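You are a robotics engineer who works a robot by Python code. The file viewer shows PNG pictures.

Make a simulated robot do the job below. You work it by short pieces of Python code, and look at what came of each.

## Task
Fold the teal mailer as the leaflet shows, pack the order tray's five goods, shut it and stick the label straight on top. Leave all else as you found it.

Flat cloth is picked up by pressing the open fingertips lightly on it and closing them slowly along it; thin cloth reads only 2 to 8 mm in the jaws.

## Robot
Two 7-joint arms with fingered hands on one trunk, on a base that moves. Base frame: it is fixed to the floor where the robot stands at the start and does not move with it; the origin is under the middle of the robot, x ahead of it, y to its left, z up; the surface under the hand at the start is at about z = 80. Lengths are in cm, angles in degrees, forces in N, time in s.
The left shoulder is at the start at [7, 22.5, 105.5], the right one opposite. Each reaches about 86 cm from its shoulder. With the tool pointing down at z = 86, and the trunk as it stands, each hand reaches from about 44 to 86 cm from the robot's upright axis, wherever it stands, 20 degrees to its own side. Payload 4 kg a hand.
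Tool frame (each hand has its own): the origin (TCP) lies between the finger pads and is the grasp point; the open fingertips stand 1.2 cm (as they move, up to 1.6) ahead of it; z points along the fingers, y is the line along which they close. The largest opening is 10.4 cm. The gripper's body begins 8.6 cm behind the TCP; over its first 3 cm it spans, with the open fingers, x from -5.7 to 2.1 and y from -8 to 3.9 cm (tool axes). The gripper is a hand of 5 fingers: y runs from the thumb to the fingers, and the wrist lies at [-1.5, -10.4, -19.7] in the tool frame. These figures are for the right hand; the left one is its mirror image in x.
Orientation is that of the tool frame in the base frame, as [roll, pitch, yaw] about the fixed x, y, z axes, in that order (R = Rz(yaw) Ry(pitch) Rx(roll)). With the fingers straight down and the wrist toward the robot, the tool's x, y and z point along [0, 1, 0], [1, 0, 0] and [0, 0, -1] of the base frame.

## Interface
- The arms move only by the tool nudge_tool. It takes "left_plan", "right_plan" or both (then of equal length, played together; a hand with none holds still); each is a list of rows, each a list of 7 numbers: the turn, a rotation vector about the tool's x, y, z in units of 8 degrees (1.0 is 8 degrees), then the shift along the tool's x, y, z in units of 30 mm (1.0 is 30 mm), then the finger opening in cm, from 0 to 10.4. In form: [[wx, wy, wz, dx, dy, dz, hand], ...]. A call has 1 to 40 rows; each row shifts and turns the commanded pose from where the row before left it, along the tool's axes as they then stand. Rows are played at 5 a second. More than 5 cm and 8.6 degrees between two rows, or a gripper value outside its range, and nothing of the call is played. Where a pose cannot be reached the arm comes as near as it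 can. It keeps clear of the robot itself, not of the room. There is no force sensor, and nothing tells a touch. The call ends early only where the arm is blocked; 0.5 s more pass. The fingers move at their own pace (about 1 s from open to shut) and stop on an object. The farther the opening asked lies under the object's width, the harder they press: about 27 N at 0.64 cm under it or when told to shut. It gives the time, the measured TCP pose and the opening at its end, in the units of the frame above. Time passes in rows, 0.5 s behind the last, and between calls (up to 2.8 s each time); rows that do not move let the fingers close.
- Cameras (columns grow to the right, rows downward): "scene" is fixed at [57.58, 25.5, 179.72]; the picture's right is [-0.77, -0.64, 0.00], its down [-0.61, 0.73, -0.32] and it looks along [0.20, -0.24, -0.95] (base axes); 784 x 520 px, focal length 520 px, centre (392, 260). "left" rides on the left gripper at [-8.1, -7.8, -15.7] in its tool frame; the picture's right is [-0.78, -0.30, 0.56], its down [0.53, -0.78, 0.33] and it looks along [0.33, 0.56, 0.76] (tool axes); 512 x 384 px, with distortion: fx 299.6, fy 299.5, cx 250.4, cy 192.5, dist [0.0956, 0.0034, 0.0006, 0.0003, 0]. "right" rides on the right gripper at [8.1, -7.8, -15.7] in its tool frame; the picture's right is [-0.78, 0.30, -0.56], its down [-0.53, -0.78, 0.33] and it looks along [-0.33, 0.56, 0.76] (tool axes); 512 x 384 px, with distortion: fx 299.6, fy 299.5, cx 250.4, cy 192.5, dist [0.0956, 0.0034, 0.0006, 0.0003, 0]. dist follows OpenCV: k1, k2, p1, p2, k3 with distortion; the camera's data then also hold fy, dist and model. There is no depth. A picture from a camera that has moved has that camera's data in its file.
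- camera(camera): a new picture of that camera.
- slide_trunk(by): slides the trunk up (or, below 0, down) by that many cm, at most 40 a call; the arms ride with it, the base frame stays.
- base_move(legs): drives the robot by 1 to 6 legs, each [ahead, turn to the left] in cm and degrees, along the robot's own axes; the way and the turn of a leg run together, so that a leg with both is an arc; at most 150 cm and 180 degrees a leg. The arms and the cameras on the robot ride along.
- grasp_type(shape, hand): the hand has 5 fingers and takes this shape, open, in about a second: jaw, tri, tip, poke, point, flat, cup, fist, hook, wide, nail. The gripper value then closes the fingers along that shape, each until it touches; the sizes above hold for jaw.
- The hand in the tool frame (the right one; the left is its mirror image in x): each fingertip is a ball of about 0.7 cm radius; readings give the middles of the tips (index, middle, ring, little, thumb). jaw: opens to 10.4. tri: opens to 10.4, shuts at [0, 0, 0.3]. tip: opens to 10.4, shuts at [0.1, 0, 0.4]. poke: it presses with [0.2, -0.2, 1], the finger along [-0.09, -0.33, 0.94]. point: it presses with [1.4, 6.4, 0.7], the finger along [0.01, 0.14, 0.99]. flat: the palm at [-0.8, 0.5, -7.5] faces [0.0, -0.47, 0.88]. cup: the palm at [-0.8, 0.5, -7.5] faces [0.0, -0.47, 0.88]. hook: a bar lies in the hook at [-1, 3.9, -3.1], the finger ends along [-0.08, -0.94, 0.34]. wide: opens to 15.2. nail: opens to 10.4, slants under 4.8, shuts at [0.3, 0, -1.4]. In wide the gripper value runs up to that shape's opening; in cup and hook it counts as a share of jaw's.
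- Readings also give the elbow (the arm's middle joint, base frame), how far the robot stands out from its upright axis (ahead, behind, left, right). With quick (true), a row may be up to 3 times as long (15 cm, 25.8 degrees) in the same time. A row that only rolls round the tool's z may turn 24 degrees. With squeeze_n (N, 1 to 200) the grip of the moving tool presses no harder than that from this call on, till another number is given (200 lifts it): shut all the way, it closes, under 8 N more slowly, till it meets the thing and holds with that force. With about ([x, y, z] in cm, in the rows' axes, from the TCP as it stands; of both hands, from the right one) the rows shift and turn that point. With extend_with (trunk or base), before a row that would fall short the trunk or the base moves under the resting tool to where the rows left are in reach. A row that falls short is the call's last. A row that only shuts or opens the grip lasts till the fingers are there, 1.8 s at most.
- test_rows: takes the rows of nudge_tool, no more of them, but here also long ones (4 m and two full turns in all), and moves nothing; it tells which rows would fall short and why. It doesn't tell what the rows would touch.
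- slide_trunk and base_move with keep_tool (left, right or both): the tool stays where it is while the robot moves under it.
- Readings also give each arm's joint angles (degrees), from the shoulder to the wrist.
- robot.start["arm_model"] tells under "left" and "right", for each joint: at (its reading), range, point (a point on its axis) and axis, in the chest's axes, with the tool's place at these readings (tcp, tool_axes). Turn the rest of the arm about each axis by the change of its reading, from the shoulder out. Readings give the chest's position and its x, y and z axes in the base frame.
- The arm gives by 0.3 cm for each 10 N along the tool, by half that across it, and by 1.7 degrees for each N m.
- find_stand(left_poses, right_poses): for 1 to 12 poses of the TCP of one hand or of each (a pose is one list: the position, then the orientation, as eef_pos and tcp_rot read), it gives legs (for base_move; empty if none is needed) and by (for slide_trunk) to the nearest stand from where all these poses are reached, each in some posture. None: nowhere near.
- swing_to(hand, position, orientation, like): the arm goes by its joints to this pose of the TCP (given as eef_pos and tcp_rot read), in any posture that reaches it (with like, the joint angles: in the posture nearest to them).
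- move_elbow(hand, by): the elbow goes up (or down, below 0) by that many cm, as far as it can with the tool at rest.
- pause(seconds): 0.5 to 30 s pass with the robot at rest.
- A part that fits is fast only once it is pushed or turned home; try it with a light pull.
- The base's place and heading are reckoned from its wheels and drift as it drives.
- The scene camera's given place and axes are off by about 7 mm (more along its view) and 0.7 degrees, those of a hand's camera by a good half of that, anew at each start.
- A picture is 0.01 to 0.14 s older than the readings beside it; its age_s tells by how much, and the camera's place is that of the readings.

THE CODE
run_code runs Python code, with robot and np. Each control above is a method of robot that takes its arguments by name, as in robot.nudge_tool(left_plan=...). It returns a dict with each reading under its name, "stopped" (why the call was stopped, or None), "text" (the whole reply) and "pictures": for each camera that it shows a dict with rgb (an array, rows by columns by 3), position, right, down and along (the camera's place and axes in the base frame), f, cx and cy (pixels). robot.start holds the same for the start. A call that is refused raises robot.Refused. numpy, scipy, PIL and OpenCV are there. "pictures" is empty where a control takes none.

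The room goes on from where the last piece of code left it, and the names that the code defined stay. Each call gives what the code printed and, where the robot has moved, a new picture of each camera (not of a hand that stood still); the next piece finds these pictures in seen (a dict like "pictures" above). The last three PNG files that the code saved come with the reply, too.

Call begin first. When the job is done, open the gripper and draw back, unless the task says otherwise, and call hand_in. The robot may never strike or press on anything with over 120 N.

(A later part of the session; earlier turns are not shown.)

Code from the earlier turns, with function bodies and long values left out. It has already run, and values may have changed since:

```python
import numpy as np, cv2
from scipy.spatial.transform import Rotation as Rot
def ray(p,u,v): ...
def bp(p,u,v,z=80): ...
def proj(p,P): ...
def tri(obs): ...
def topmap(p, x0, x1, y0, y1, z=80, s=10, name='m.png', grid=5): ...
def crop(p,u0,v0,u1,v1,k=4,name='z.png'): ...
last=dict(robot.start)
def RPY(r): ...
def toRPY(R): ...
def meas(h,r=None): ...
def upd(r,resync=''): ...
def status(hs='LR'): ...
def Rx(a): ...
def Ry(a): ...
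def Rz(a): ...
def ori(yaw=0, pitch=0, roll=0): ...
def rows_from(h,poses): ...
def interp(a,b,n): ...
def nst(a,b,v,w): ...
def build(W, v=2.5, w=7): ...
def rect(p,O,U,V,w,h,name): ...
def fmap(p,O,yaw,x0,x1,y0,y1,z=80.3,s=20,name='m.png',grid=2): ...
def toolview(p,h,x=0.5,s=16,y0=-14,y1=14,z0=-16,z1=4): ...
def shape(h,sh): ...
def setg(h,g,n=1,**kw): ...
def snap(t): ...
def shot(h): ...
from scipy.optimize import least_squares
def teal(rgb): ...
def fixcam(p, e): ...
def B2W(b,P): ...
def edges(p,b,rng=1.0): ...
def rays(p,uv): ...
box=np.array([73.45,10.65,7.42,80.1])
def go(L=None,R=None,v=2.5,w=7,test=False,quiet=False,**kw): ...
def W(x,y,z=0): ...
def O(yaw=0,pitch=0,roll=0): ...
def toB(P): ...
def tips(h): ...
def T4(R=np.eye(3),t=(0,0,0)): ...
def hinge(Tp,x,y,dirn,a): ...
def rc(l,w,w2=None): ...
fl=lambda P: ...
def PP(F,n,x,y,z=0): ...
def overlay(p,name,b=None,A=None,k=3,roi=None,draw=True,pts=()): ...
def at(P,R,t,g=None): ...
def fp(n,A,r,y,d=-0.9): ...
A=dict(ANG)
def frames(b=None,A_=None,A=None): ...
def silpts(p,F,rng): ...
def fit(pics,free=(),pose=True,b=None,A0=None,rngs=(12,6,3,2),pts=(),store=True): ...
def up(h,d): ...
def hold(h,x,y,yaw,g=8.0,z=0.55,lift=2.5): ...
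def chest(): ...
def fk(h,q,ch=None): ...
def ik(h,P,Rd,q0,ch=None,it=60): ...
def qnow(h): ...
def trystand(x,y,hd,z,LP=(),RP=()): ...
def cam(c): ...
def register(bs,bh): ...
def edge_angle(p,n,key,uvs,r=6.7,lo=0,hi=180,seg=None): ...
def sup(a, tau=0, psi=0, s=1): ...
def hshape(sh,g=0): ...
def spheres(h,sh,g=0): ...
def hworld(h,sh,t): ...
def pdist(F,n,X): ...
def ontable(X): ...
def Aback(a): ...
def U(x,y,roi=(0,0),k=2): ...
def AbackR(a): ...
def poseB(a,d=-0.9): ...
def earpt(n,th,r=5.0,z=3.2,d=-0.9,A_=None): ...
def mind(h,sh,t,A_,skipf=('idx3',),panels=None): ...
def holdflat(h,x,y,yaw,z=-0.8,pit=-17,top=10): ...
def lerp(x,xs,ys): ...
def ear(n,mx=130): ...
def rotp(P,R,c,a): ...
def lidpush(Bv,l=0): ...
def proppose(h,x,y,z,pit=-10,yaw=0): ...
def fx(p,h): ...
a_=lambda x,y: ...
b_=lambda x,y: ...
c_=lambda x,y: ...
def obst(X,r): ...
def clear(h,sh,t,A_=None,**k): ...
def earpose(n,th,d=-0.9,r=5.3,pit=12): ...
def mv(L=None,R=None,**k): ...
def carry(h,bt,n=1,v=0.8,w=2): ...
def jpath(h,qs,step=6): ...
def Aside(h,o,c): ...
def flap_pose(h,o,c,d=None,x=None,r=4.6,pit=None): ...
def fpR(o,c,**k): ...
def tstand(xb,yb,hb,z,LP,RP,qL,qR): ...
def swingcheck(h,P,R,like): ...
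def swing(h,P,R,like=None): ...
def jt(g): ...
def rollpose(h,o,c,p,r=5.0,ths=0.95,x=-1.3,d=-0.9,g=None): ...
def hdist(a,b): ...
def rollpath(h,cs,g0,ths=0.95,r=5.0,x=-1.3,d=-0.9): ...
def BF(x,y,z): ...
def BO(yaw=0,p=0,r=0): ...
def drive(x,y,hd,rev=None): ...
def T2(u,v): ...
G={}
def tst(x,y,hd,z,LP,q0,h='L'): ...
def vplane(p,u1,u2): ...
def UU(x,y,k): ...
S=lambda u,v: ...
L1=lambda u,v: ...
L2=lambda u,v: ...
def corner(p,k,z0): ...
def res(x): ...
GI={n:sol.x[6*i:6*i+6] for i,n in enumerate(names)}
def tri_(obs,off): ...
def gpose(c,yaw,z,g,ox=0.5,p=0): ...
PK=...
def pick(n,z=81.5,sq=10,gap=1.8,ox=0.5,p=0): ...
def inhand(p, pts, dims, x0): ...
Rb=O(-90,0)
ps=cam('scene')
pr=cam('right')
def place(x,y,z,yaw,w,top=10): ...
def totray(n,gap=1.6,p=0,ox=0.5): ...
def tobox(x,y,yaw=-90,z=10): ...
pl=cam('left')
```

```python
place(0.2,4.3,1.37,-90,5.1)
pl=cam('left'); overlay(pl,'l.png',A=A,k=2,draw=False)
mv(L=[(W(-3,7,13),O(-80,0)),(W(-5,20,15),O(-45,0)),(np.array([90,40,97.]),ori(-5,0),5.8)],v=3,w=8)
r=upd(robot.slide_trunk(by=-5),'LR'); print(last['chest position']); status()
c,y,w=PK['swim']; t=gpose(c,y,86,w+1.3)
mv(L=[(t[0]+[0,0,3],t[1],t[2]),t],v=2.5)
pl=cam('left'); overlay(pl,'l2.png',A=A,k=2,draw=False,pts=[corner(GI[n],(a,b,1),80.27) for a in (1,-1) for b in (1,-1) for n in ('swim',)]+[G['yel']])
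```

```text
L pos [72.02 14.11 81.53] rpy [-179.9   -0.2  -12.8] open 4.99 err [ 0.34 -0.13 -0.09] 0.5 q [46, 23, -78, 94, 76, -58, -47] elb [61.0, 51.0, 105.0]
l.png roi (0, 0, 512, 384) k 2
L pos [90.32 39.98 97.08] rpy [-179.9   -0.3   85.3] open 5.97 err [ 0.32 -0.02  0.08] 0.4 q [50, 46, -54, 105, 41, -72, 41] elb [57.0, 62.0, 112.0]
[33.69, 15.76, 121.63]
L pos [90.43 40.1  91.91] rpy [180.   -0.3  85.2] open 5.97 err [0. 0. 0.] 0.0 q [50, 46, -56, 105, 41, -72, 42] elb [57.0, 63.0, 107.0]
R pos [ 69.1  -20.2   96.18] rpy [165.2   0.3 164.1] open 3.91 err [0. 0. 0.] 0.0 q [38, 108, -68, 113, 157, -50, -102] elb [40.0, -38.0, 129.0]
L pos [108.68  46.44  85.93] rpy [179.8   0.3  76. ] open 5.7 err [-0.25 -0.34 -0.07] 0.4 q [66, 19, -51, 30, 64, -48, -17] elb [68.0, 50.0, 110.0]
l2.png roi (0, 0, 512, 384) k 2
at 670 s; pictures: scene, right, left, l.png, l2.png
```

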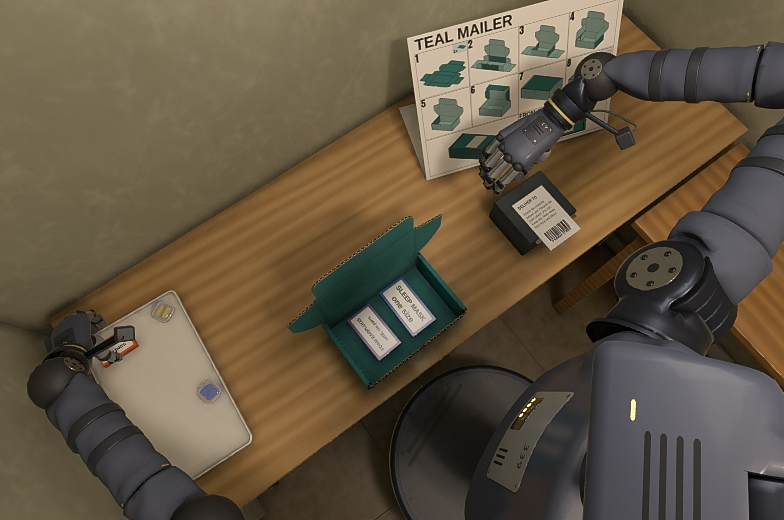

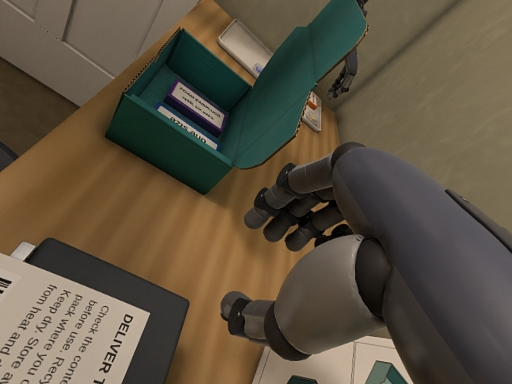

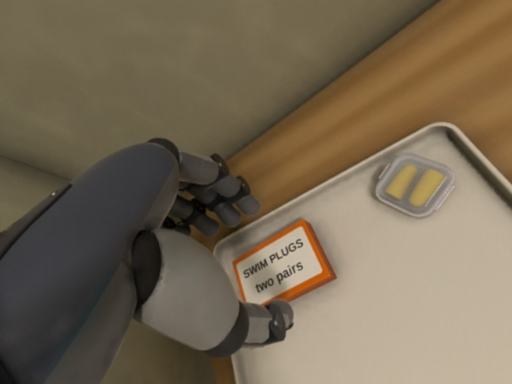

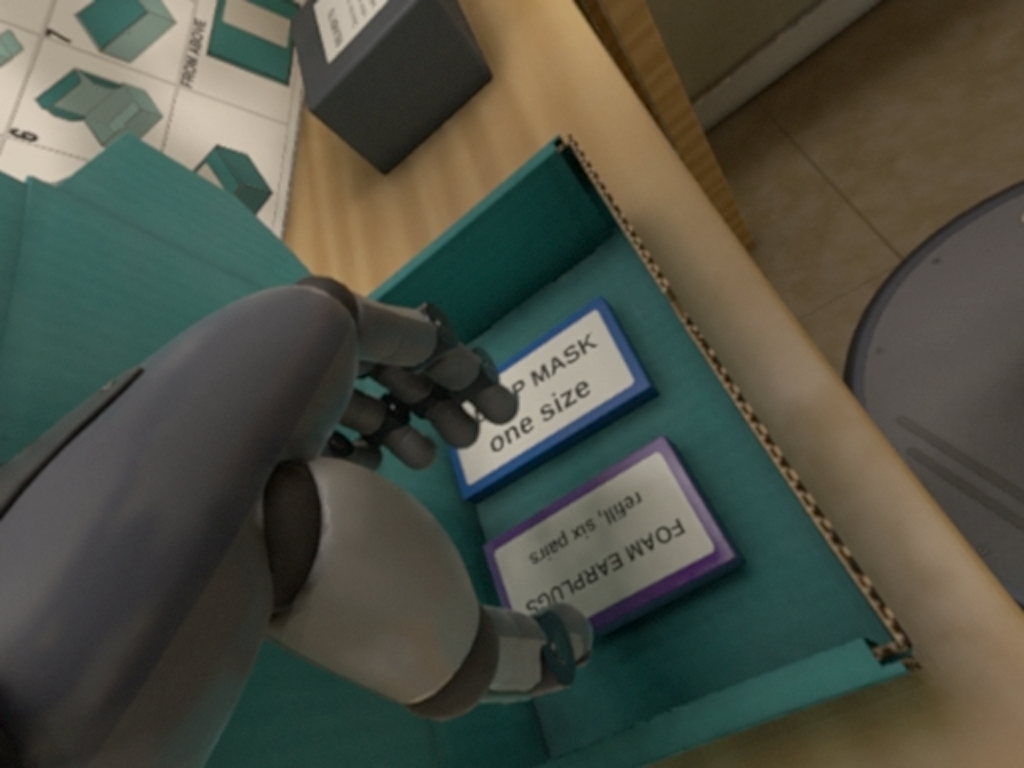

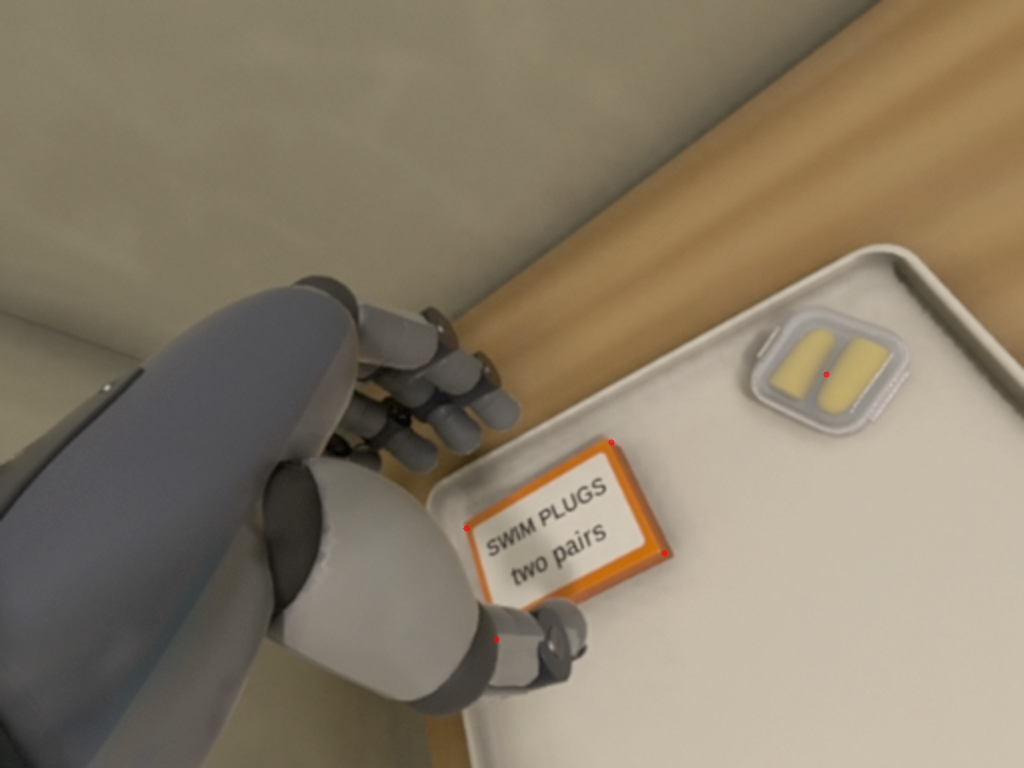

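```python
pY=pl
fmap(pY,np.array([107.25,36.87,0]),20,-4,4,-4,4,z=81.0,s=60,name='m.png',grid=1)
pick('swim',z=81.55,gap=1.2)
pl=cam('left'); overlay(pl,'l2.png',A=A,k=2,draw=False)
if last['left_opening']>3.6:
    mv(L=[up('L',3),(np.array([92,40,91.]),ori(-10,0))],v=2.2,quiet=True)
    r=upd(robot.slide_trunk(by=5),'LR')
    mv(L=[(np.array([82,38,95.]),ori(-15,0)),(W(-5,20,14),O(-45,0)),(W(-2.5,6,13),O(-85,0)),(W(-0.2,-3.3,10),O(-90,0))],v=2.2,w=6)
pl=cam('left'); overlay(pl,'l.png',A=A,k=2,draw=False)
```

```text
L pos [108.64  46.38  81.6 ] rpy [179.6   0.3  76. ] open 5.66 err [-0.29 -0.4   0.05] 0.5 q [68, 10, -32, 9, 55, -42, -34] elb [70.0, 45.0, 111.0]
L pos [108.63  46.42  81.58] rpy [179.7   0.4  76. ] open 4.05 err [-0.3  -0.36  0.03] 0.5 q [68, 10, -32, 10, 55, -42, -34] elb [70.0, 45.0, 111.0]
L pos [108.8   46.68  85.57] rpy [179.7   0.4  76. ] open 3.9 err [-0.13 -0.1   0.02] 0.5 q [65, 16, -39, 27, 55, -50, -21] elb [68.0, 48.0, 109.0]
l2.png roi (0, 0, 512, 384) k 2
L pos [69.27  7.07 90.16] rpy [-179.7   -0.3  -13.1] open 3.95 err [-0.28  0.14 -0.09] 0.4 q [44, 12, -69, 102, 65, -73, -32] elb [62.0, 45.0, 103.0]
l.png roi (0, 0, 512, 384) k 2
at 685 s; pictures: scene, right, left, m.png, l2.png, l.png
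```

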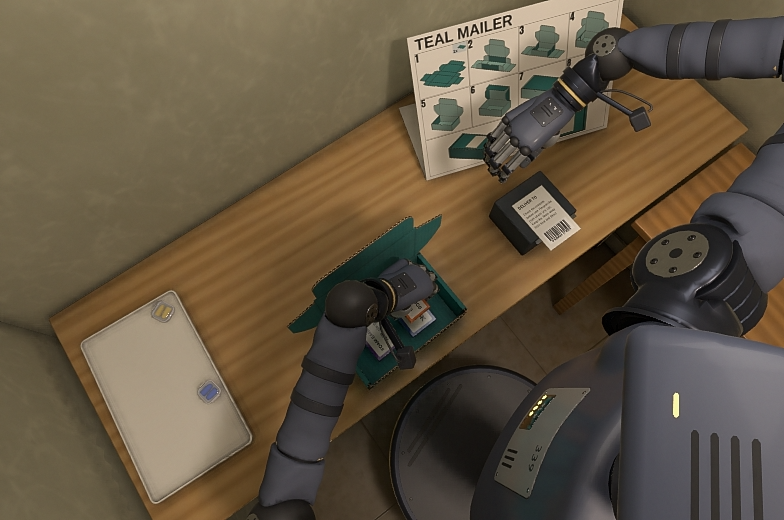

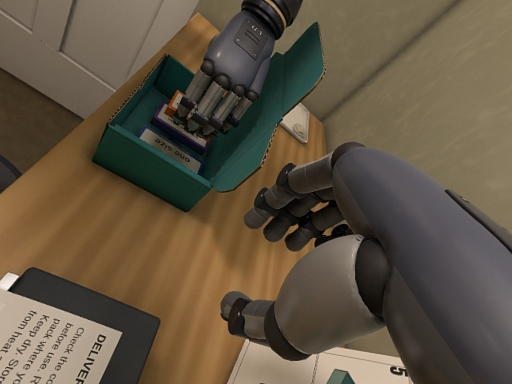

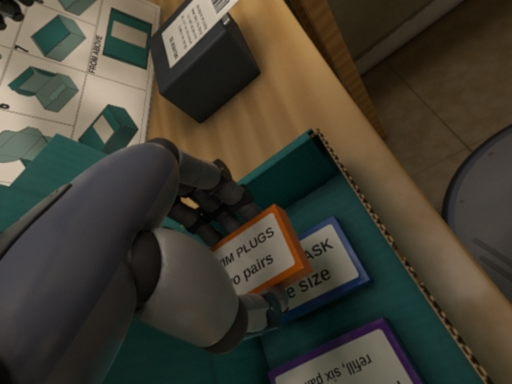

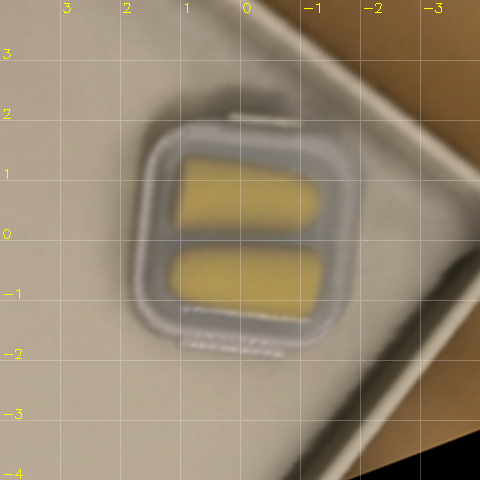

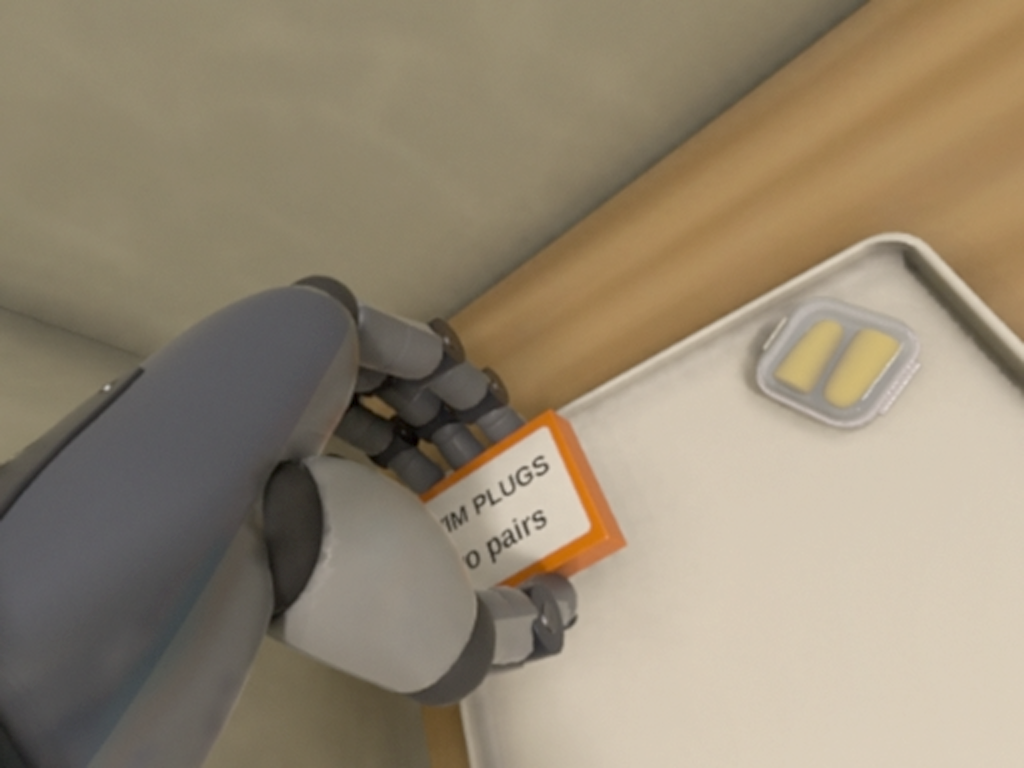

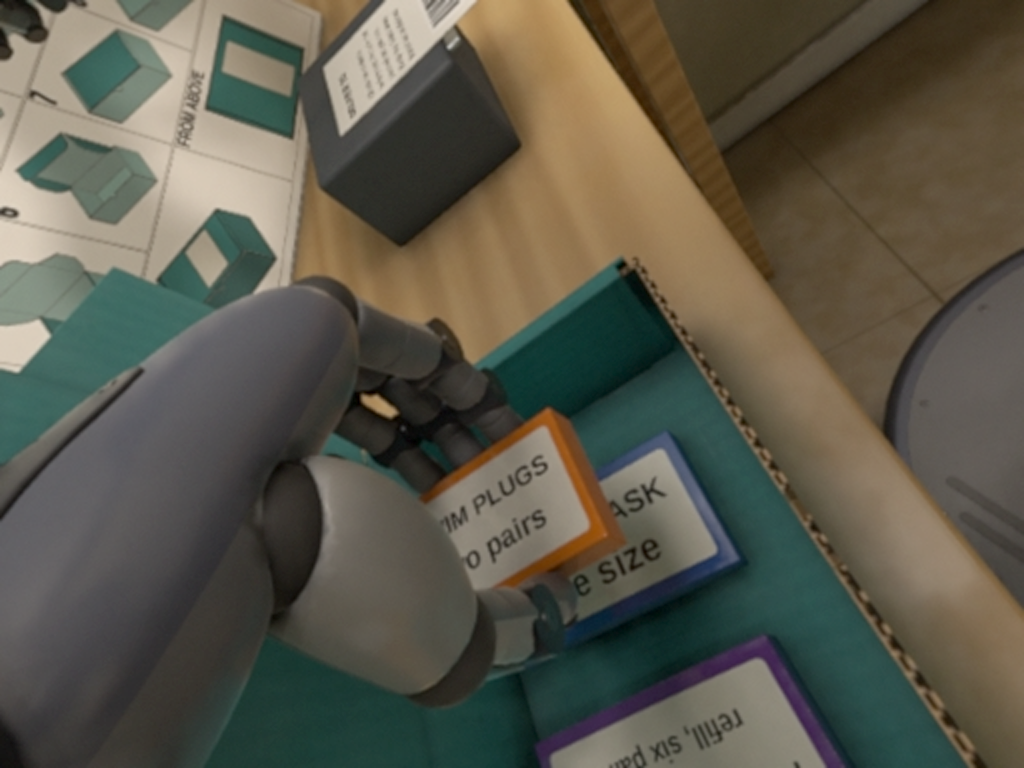

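```python
place(0.6,-3.4,2.5,-90,4.2)
pl=cam('left'); overlay(pl,'l.png',A=A,k=2,draw=False)
PK['blue']=(G['blue'][:2],-3,3.5)
totray('blue',1.6,ox=0.2)
pl=cam('left'); fmap(pl,np.r_[G['blue'][:2],0],-3,-4,4,-4,4,z=81.0,s=60,name='m.png',grid=1)
```

```text
L pos [70.35  6.77 82.85] rpy [180.   -0.4 -13.3] open 3.85 err [0.04 0.12 0.1 ] 0.4 q [39, 11, -72, 91, 64, -66, -42] elb [60.0, 44.0, 102.0]
l.png roi (0, 0, 512, 384) k 2
L pos [88.71 41.42 86.17] rpy [-179.9   -0.3   86.9] open 5.13 err [-0.38 -0.08  0.17] 0.3 q [28, 39, -41, 99, 28, -65, 34] elb [52.0, 60.0, 104.0]
at 696 s; pictures: scene, left, l.png, m.png
```

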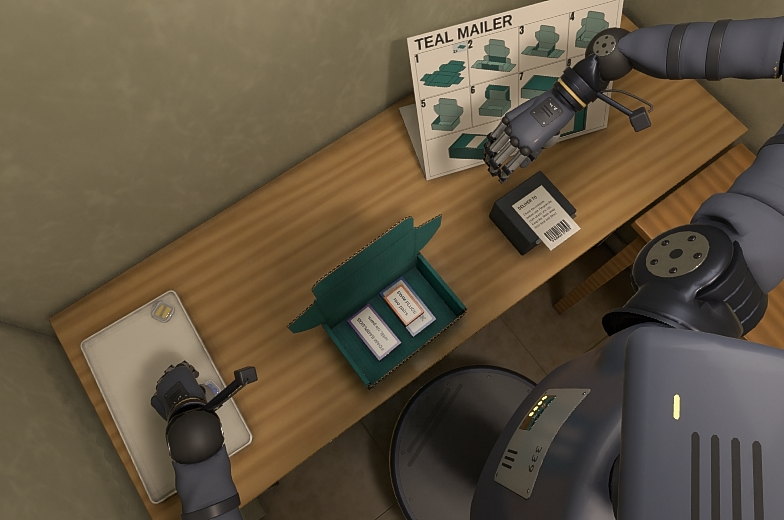

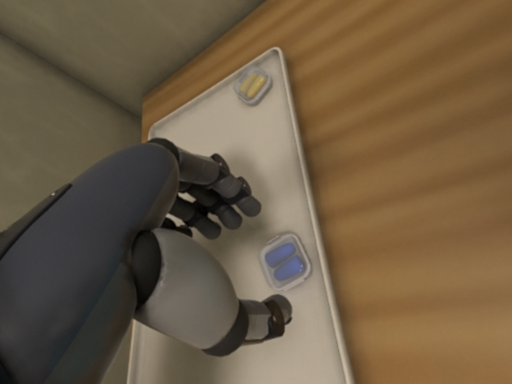

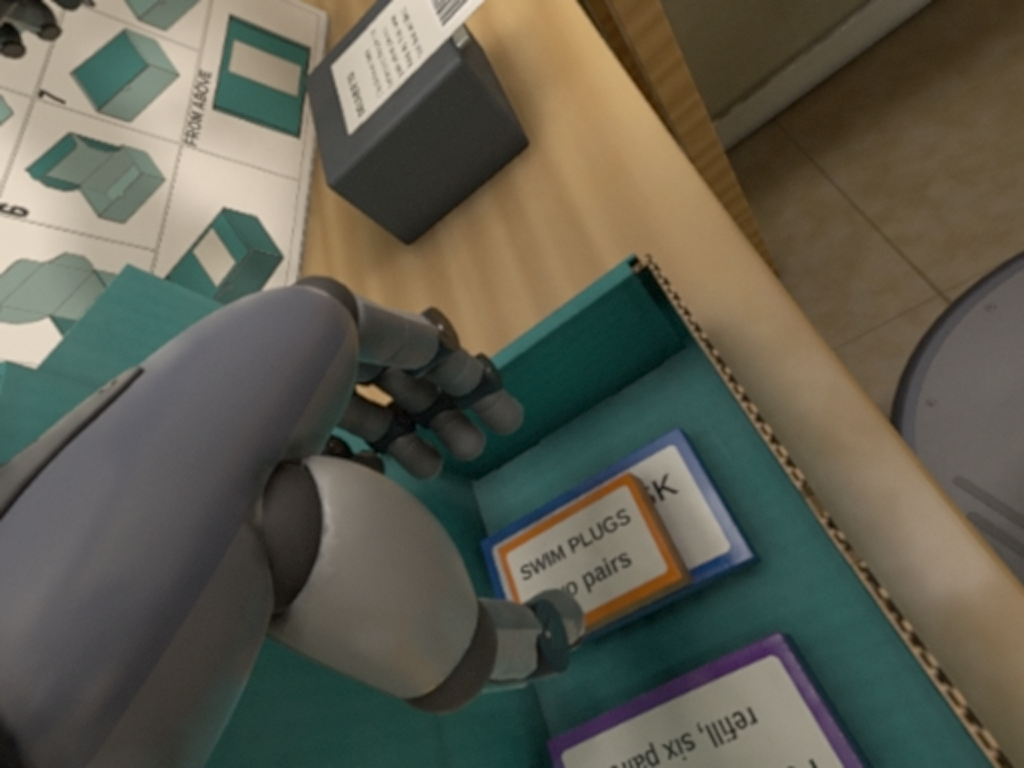

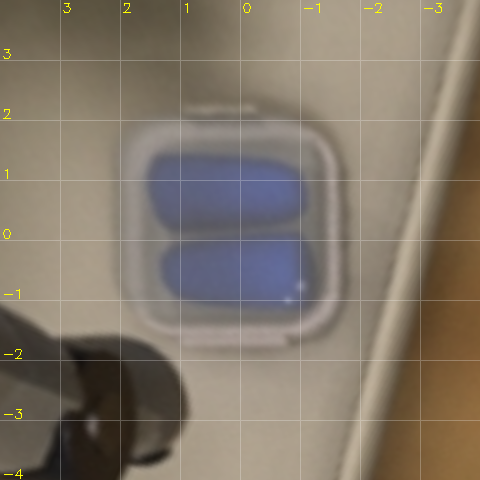

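```python
PK['blue']=(G['blue'][:2]+[0.3,0.1],-3,3.6)
pick('blue',z=81.5,gap=1.5,ox=0.25,sq=8)
pl=cam('left'); overlay(pl,'l2.png',A=A,k=2,draw=False)
if last['left_opening']>2.9: tobox(-2.4,4.3)
pl=cam('left'); overlay(pl,'l.png',A=A,k=2,draw=False)
```

```text
L pos [89.24 41.44 81.73] rpy [-179.9   -0.3   86.9] open 5.13 err [-0.14 -0.11  0.23] 0.3 q [27, 37, -43, 92, 25, -58, 34] elb [52.0, 58.0, 103.0]
L pos [89.22 41.47 81.78] rpy [180.   -0.3  86.9] open 3.39 err [-0.16 -0.08  0.28] 0.3 q [27, 37, -43, 92, 25, -58, 34] elb [52.0, 59.0, 103.0]
L pos [89.36 41.42 85.61] rpy [180.   -0.2  86.9] open 3.29 err [-0.02 -0.13  0.11] 0.2 q [29, 39, -42, 97, 28, -63, 34] elb [53.0, 59.0, 104.0]
l2.png roi (0, 0, 512, 384) k 2
L pos [68.65 15.2  90.16] rpy [-179.8   -0.2  -13.2] open 2.88 err [-0.01  0.25 -0.09] 0.3 q [42, 25, -66, 111, 70, -73, -37] elb [59.0, 53.0, 104.0]
l.png roi (0, 0, 512, 384) k 2
at 706 s; pictures: scene, left, l2.png, l.png
```

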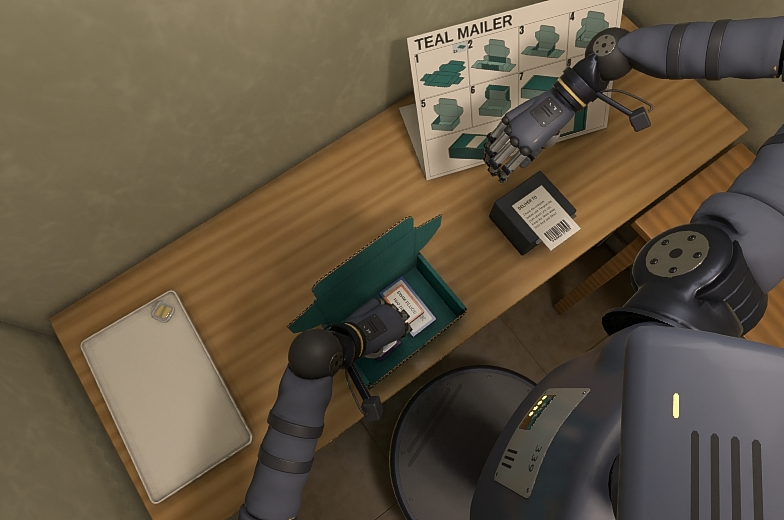

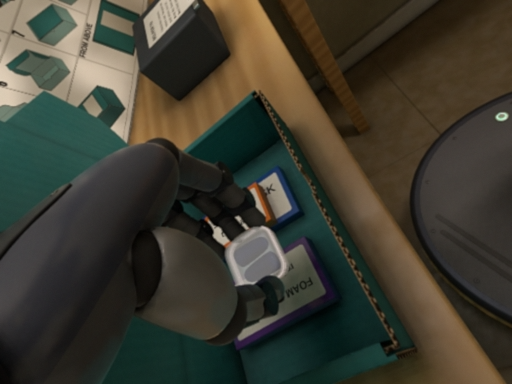

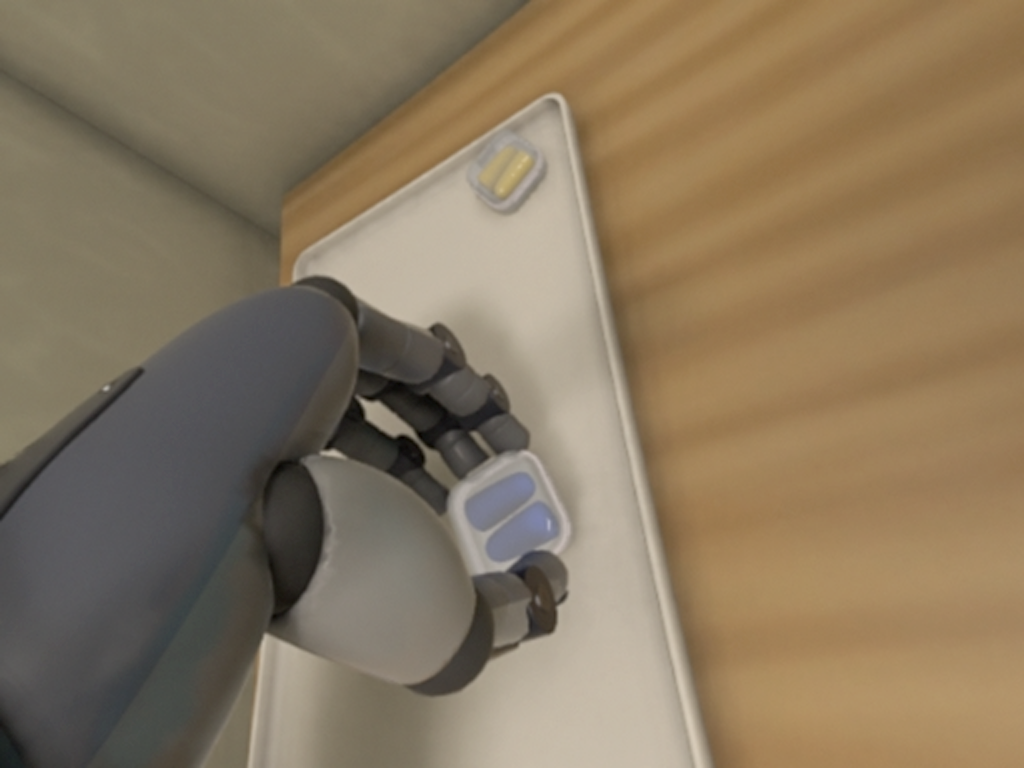

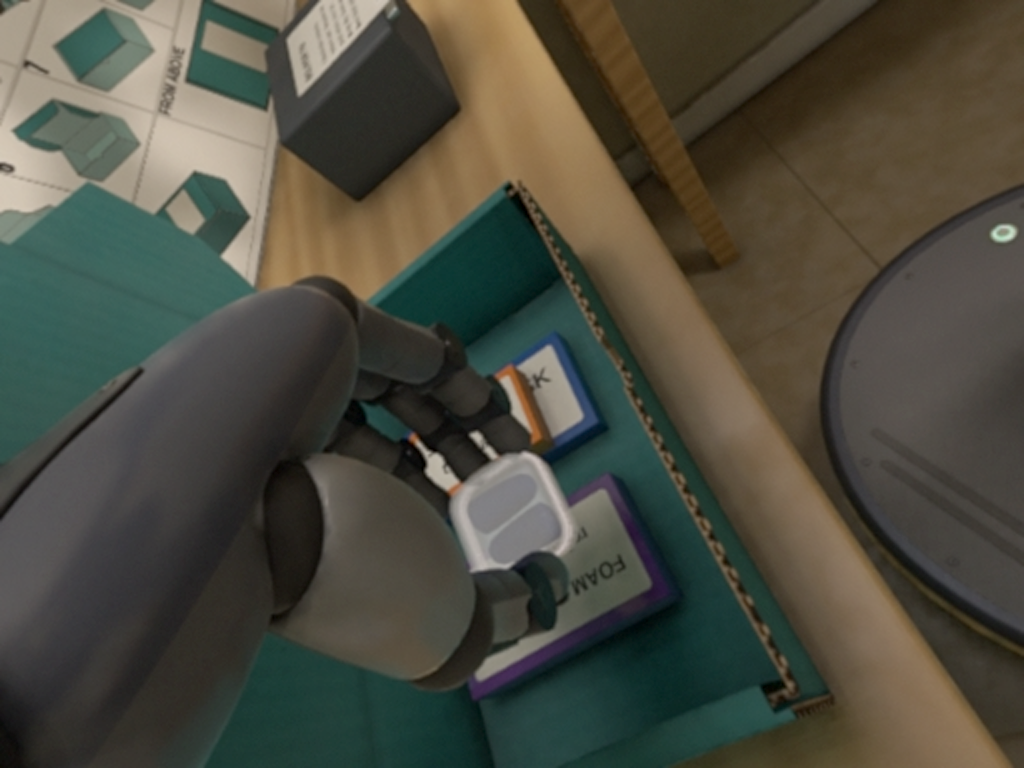

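```python
place(-2.3,4.3,2.9,-90,3.7)
pl=cam('left'); overlay(pl,'l.png',A=A,k=2,draw=False)
mv(L=[(W(-3,7,13),O(-80,0)),(W(-5,20,15),O(-45,0)),(np.array([92,38,97.]),ori(5,0),5.0)],v=3,w=8)
shape('L','tip'); setg('L',4.6)
r=upd(robot.slide_trunk(by=-5),'LR')
cy=np.array([107.25,36.87])+Rz(20)[:2,:2]@[0.15,-0.1]
PK['yel']=(cy,15,3.7)
t=gpose(cy,15,84.5,4.6,ox=-0.6)
mv(L=[(t[0]+[0,0,3],t[1],t[2]),t],v=2.5)
print(last['left_fingertips'])
pl=cam('left'); fmap(pl,np.r_[cy,0],15,-4,5,-4,4,z=81.0,s=60,name='m.png',grid=1)
print((tips('L')-np.r_[cy,0])@Rz(15))
```

```text
L pos [69.18 14.66 83.43] rpy [-179.8   -0.3  -13.2] open 3.0 err [-0.06 -0.15  0.28] 0.4 q [37, 24, -68, 102, 68, -66, -45] elb [57.0, 52.0, 103.0]
l.png roi (0, 0, 512, 384) k 2
L pos [92.14 38.   97.21] rpy [-179.6   -0.1   95. ] open 4.89 err [0.14 0.   0.21] 0.4 q [43, 33, -42, 102, 28, -85, 43] elb [59.0, 57.0, 107.0]
L pos [107.19  37.15  84.46] rpy [179.9   0.4 105. ] open 4.61 err [-0.08 -0.26 -0.04] 0.4 q [57, 11, -45, 48, 19, -61, 40] elb [67.0, 45.0, 105.0]
[[-0.02, 3.12, 0.41], [0.93, -0.44, -4.67], [2.51, -0.66, -5.54], [3.58, -0.89, -6.14], [-0.03, -3.02, 0.25]]
[[ 2.98  0.35 84.06]
 [-0.59  1.34 89.12]
 [-0.81  2.92 89.98]
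 [-1.04  4.   90.57]
 [-3.16  0.34 84.2 ]]
at 721 s; pictures: scene, right, left, l.png, m.png
```

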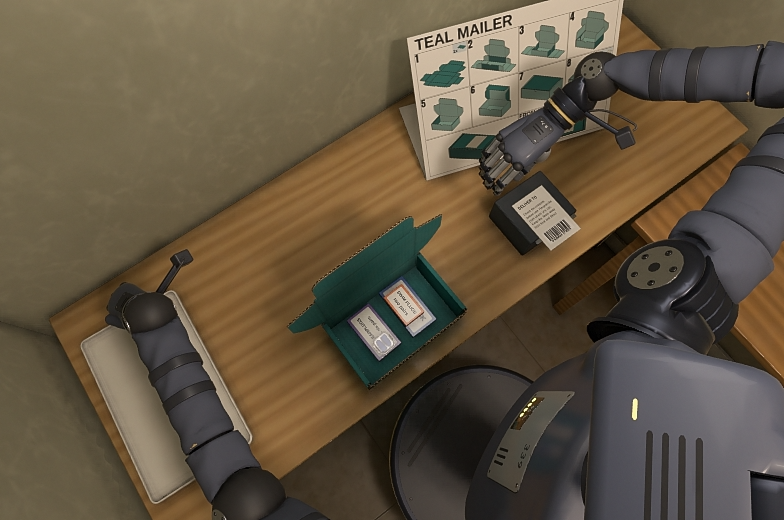

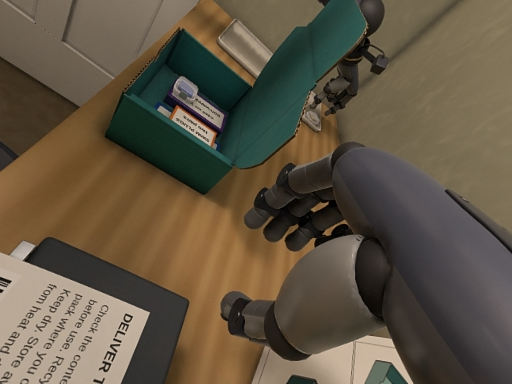

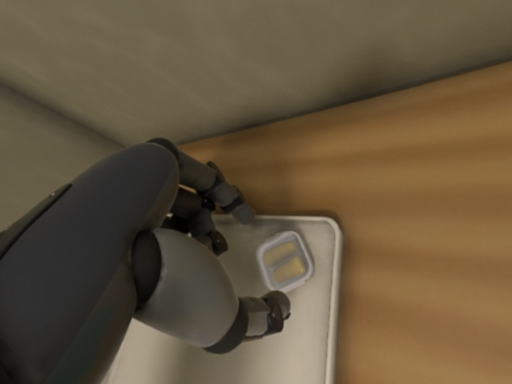

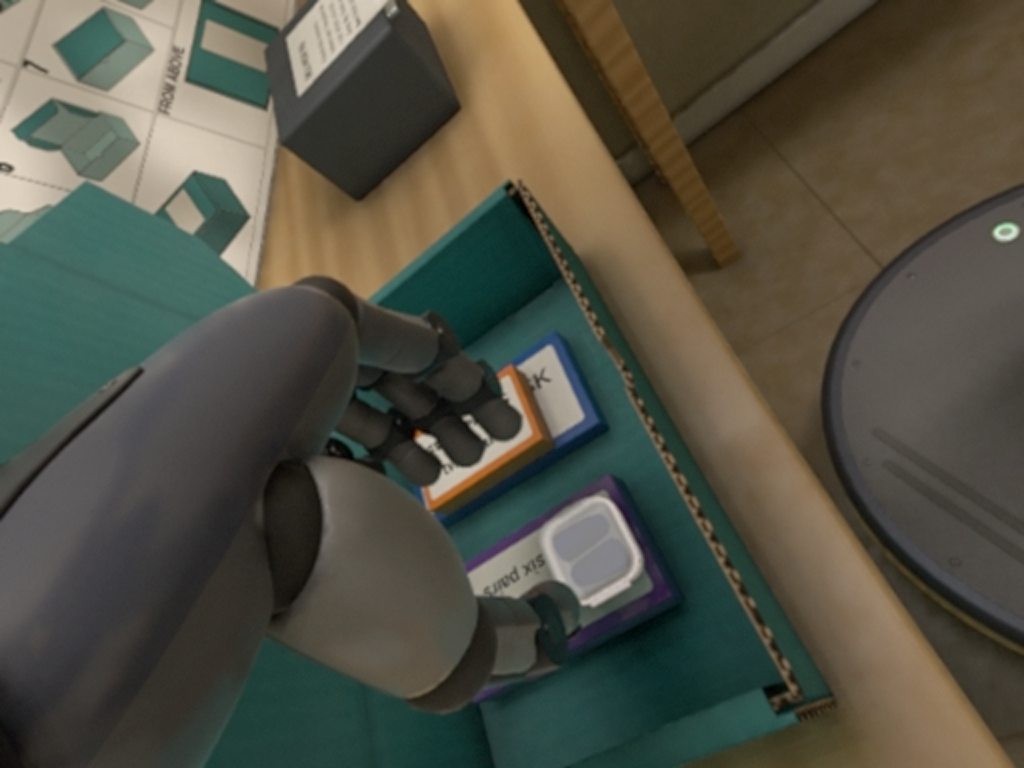

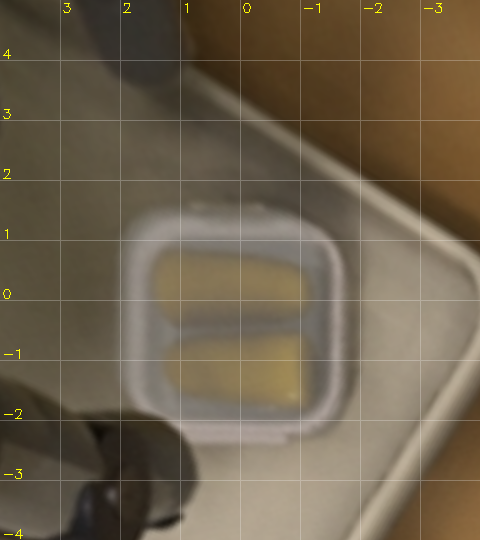

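```python
c2=cy+Rz(15)[:2,:2]@[-0.45,0.75]
R_=ori(15,0)
mv(L=[(np.r_[c2,83],R_,4.6)],v=1); print((tips('L')[[0,4]]-np.r_[cy,0])@Rz(15))
mv(L=[(np.r_[c2,81.55],R_,4.6)],v=0.6); print((tips('L')[[0,4]]-np.r_[cy,0])@Rz(15))
go(L=[(None,None,4.0),(None,None,0.0)],squeeze_n=8)
mv(L=[up('L',1.0),up('L',4)],v=0.8)
pl=cam('left'); overlay(pl,'l.png',A=A,k=2,draw=False)
```

```text
L pos [106.7   37.44  82.89] rpy [179.9   0.4 105. ] open 4.61 err [-0.1   0.   -0.11] 0.4 q [55, 11, -45, 48, 18, -60, 41] elb [66.0, 45.0, 105.0]
[[ 2.58  0.76 82.49]
 [-3.56  0.75 82.63]]
L pos [106.68  37.3   81.61] rpy [179.9   0.4 105. ] open 4.6 err [-0.12 -0.14  0.06] 0.4 q [55, 10, -45, 46, 18, -58, 41] elb [66.0, 45.0, 104.0]
[[ 2.52  0.63 81.21]
 [-3.62  0.62 81.35]]
L pos [106.69  37.28  81.59] rpy [179.8   0.4 105. ] open 3.47 err [-0.11 -0.16  0.04] 0.4 q [55, 10, -45, 46, 18, -58, 41] elb [66.0, 45.0, 104.0]
L pos [106.61  37.32  85.46] rpy [179.9   0.4 105. ] open 3.31 err [-0.19 -0.12 -0.09] 0.4 q [56, 12, -46, 52, 20, -64, 41] elb [66.0, 46.0, 105.0]
l.png roi (0, 0, 512, 384) k 2
at 726 s; pictures: scene, left, l.png
```

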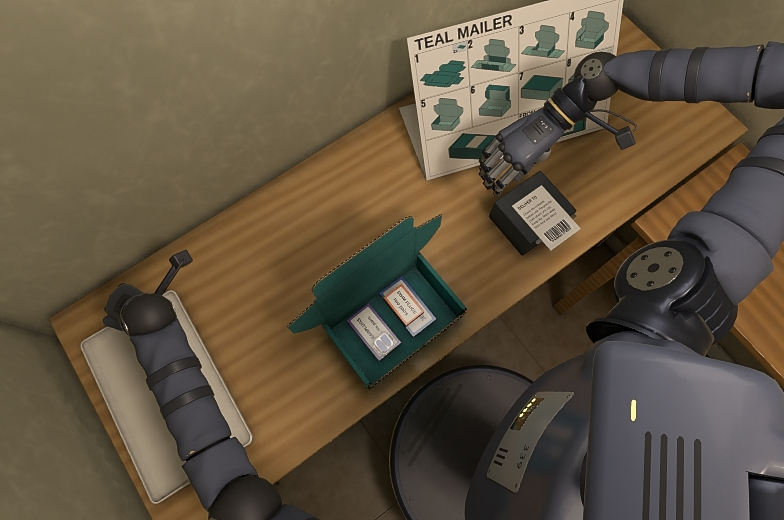

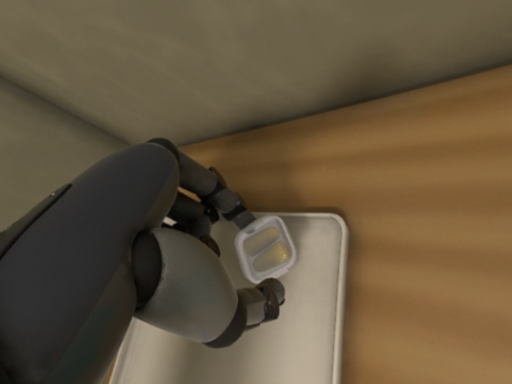

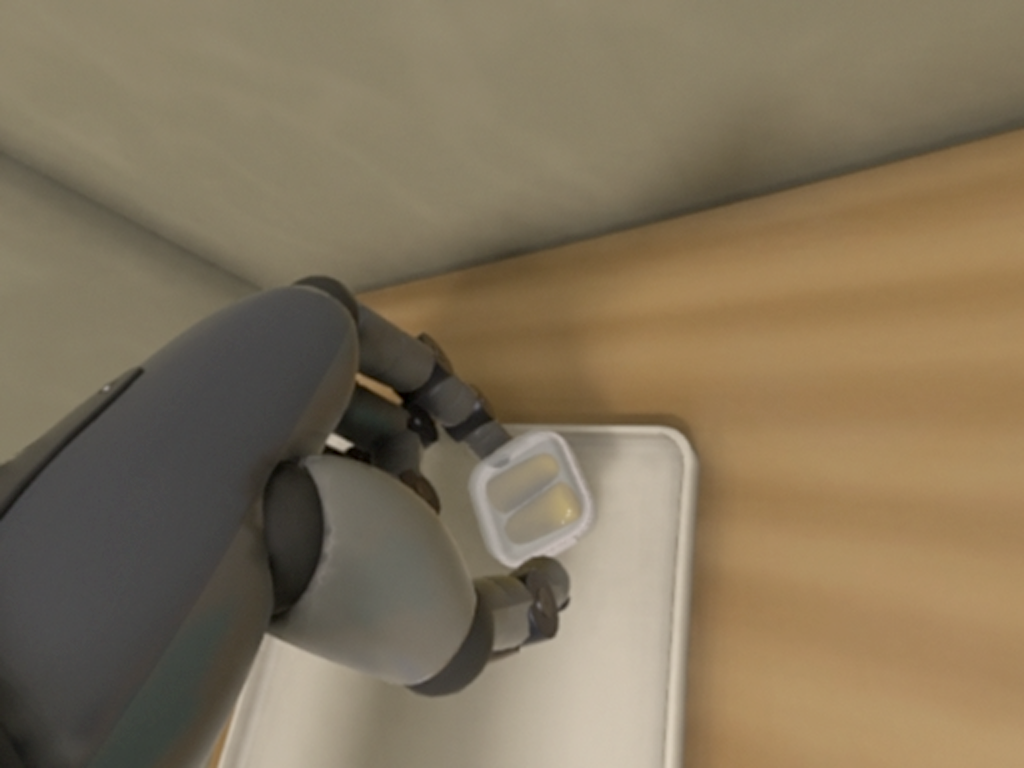

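```python
mv(L=[up('L',3),(np.array([92,38,91.]),ori(0,0))],v=2.0,quiet=True)
r=upd(robot.slide_trunk(by=5),'LR')
mv(L=[(np.array([82,38,95.]),ori(-15,0)),(W(-5,20,14),O(-45,0)),(W(-2.5,6,13),O(-80,0)),(W(0.6,-3.3,8),O(-85,0))],v=2.0,w=6)
pl=cam('left'); overlay(pl,'l2.png',A=A,k=2,draw=False)
if last['left_opening']>3.0: place(0.8,-3.3,3.8,-85,3.7)
pl=cam('left'); overlay(pl,'l.png',A=A,k=2,draw=False)
```

```text
L pos [70.09  6.69 88.18] rpy [-179.9    0.2   -8.6] open 3.41 err [-0.24 -0.06 -0.07] 0.5 q [42, 12, -69, 100, 62, -70, -30] elb [61.0, 45.0, 103.0]
l2.png roi (0, 0, 512, 384) k 2
L pos [70.35  6.46 84.19] rpy [180.    0.1  -8.6] open 3.41 err [-0.18 -0.24  0.14] 0.4 q [40, 12, -71, 94, 61, -66, -34] elb [60.0, 45.0, 102.0]
l.png roi (0, 0, 512, 384) k 2
at 741 s; pictures: scene, right, left, l2.png, l.png
```

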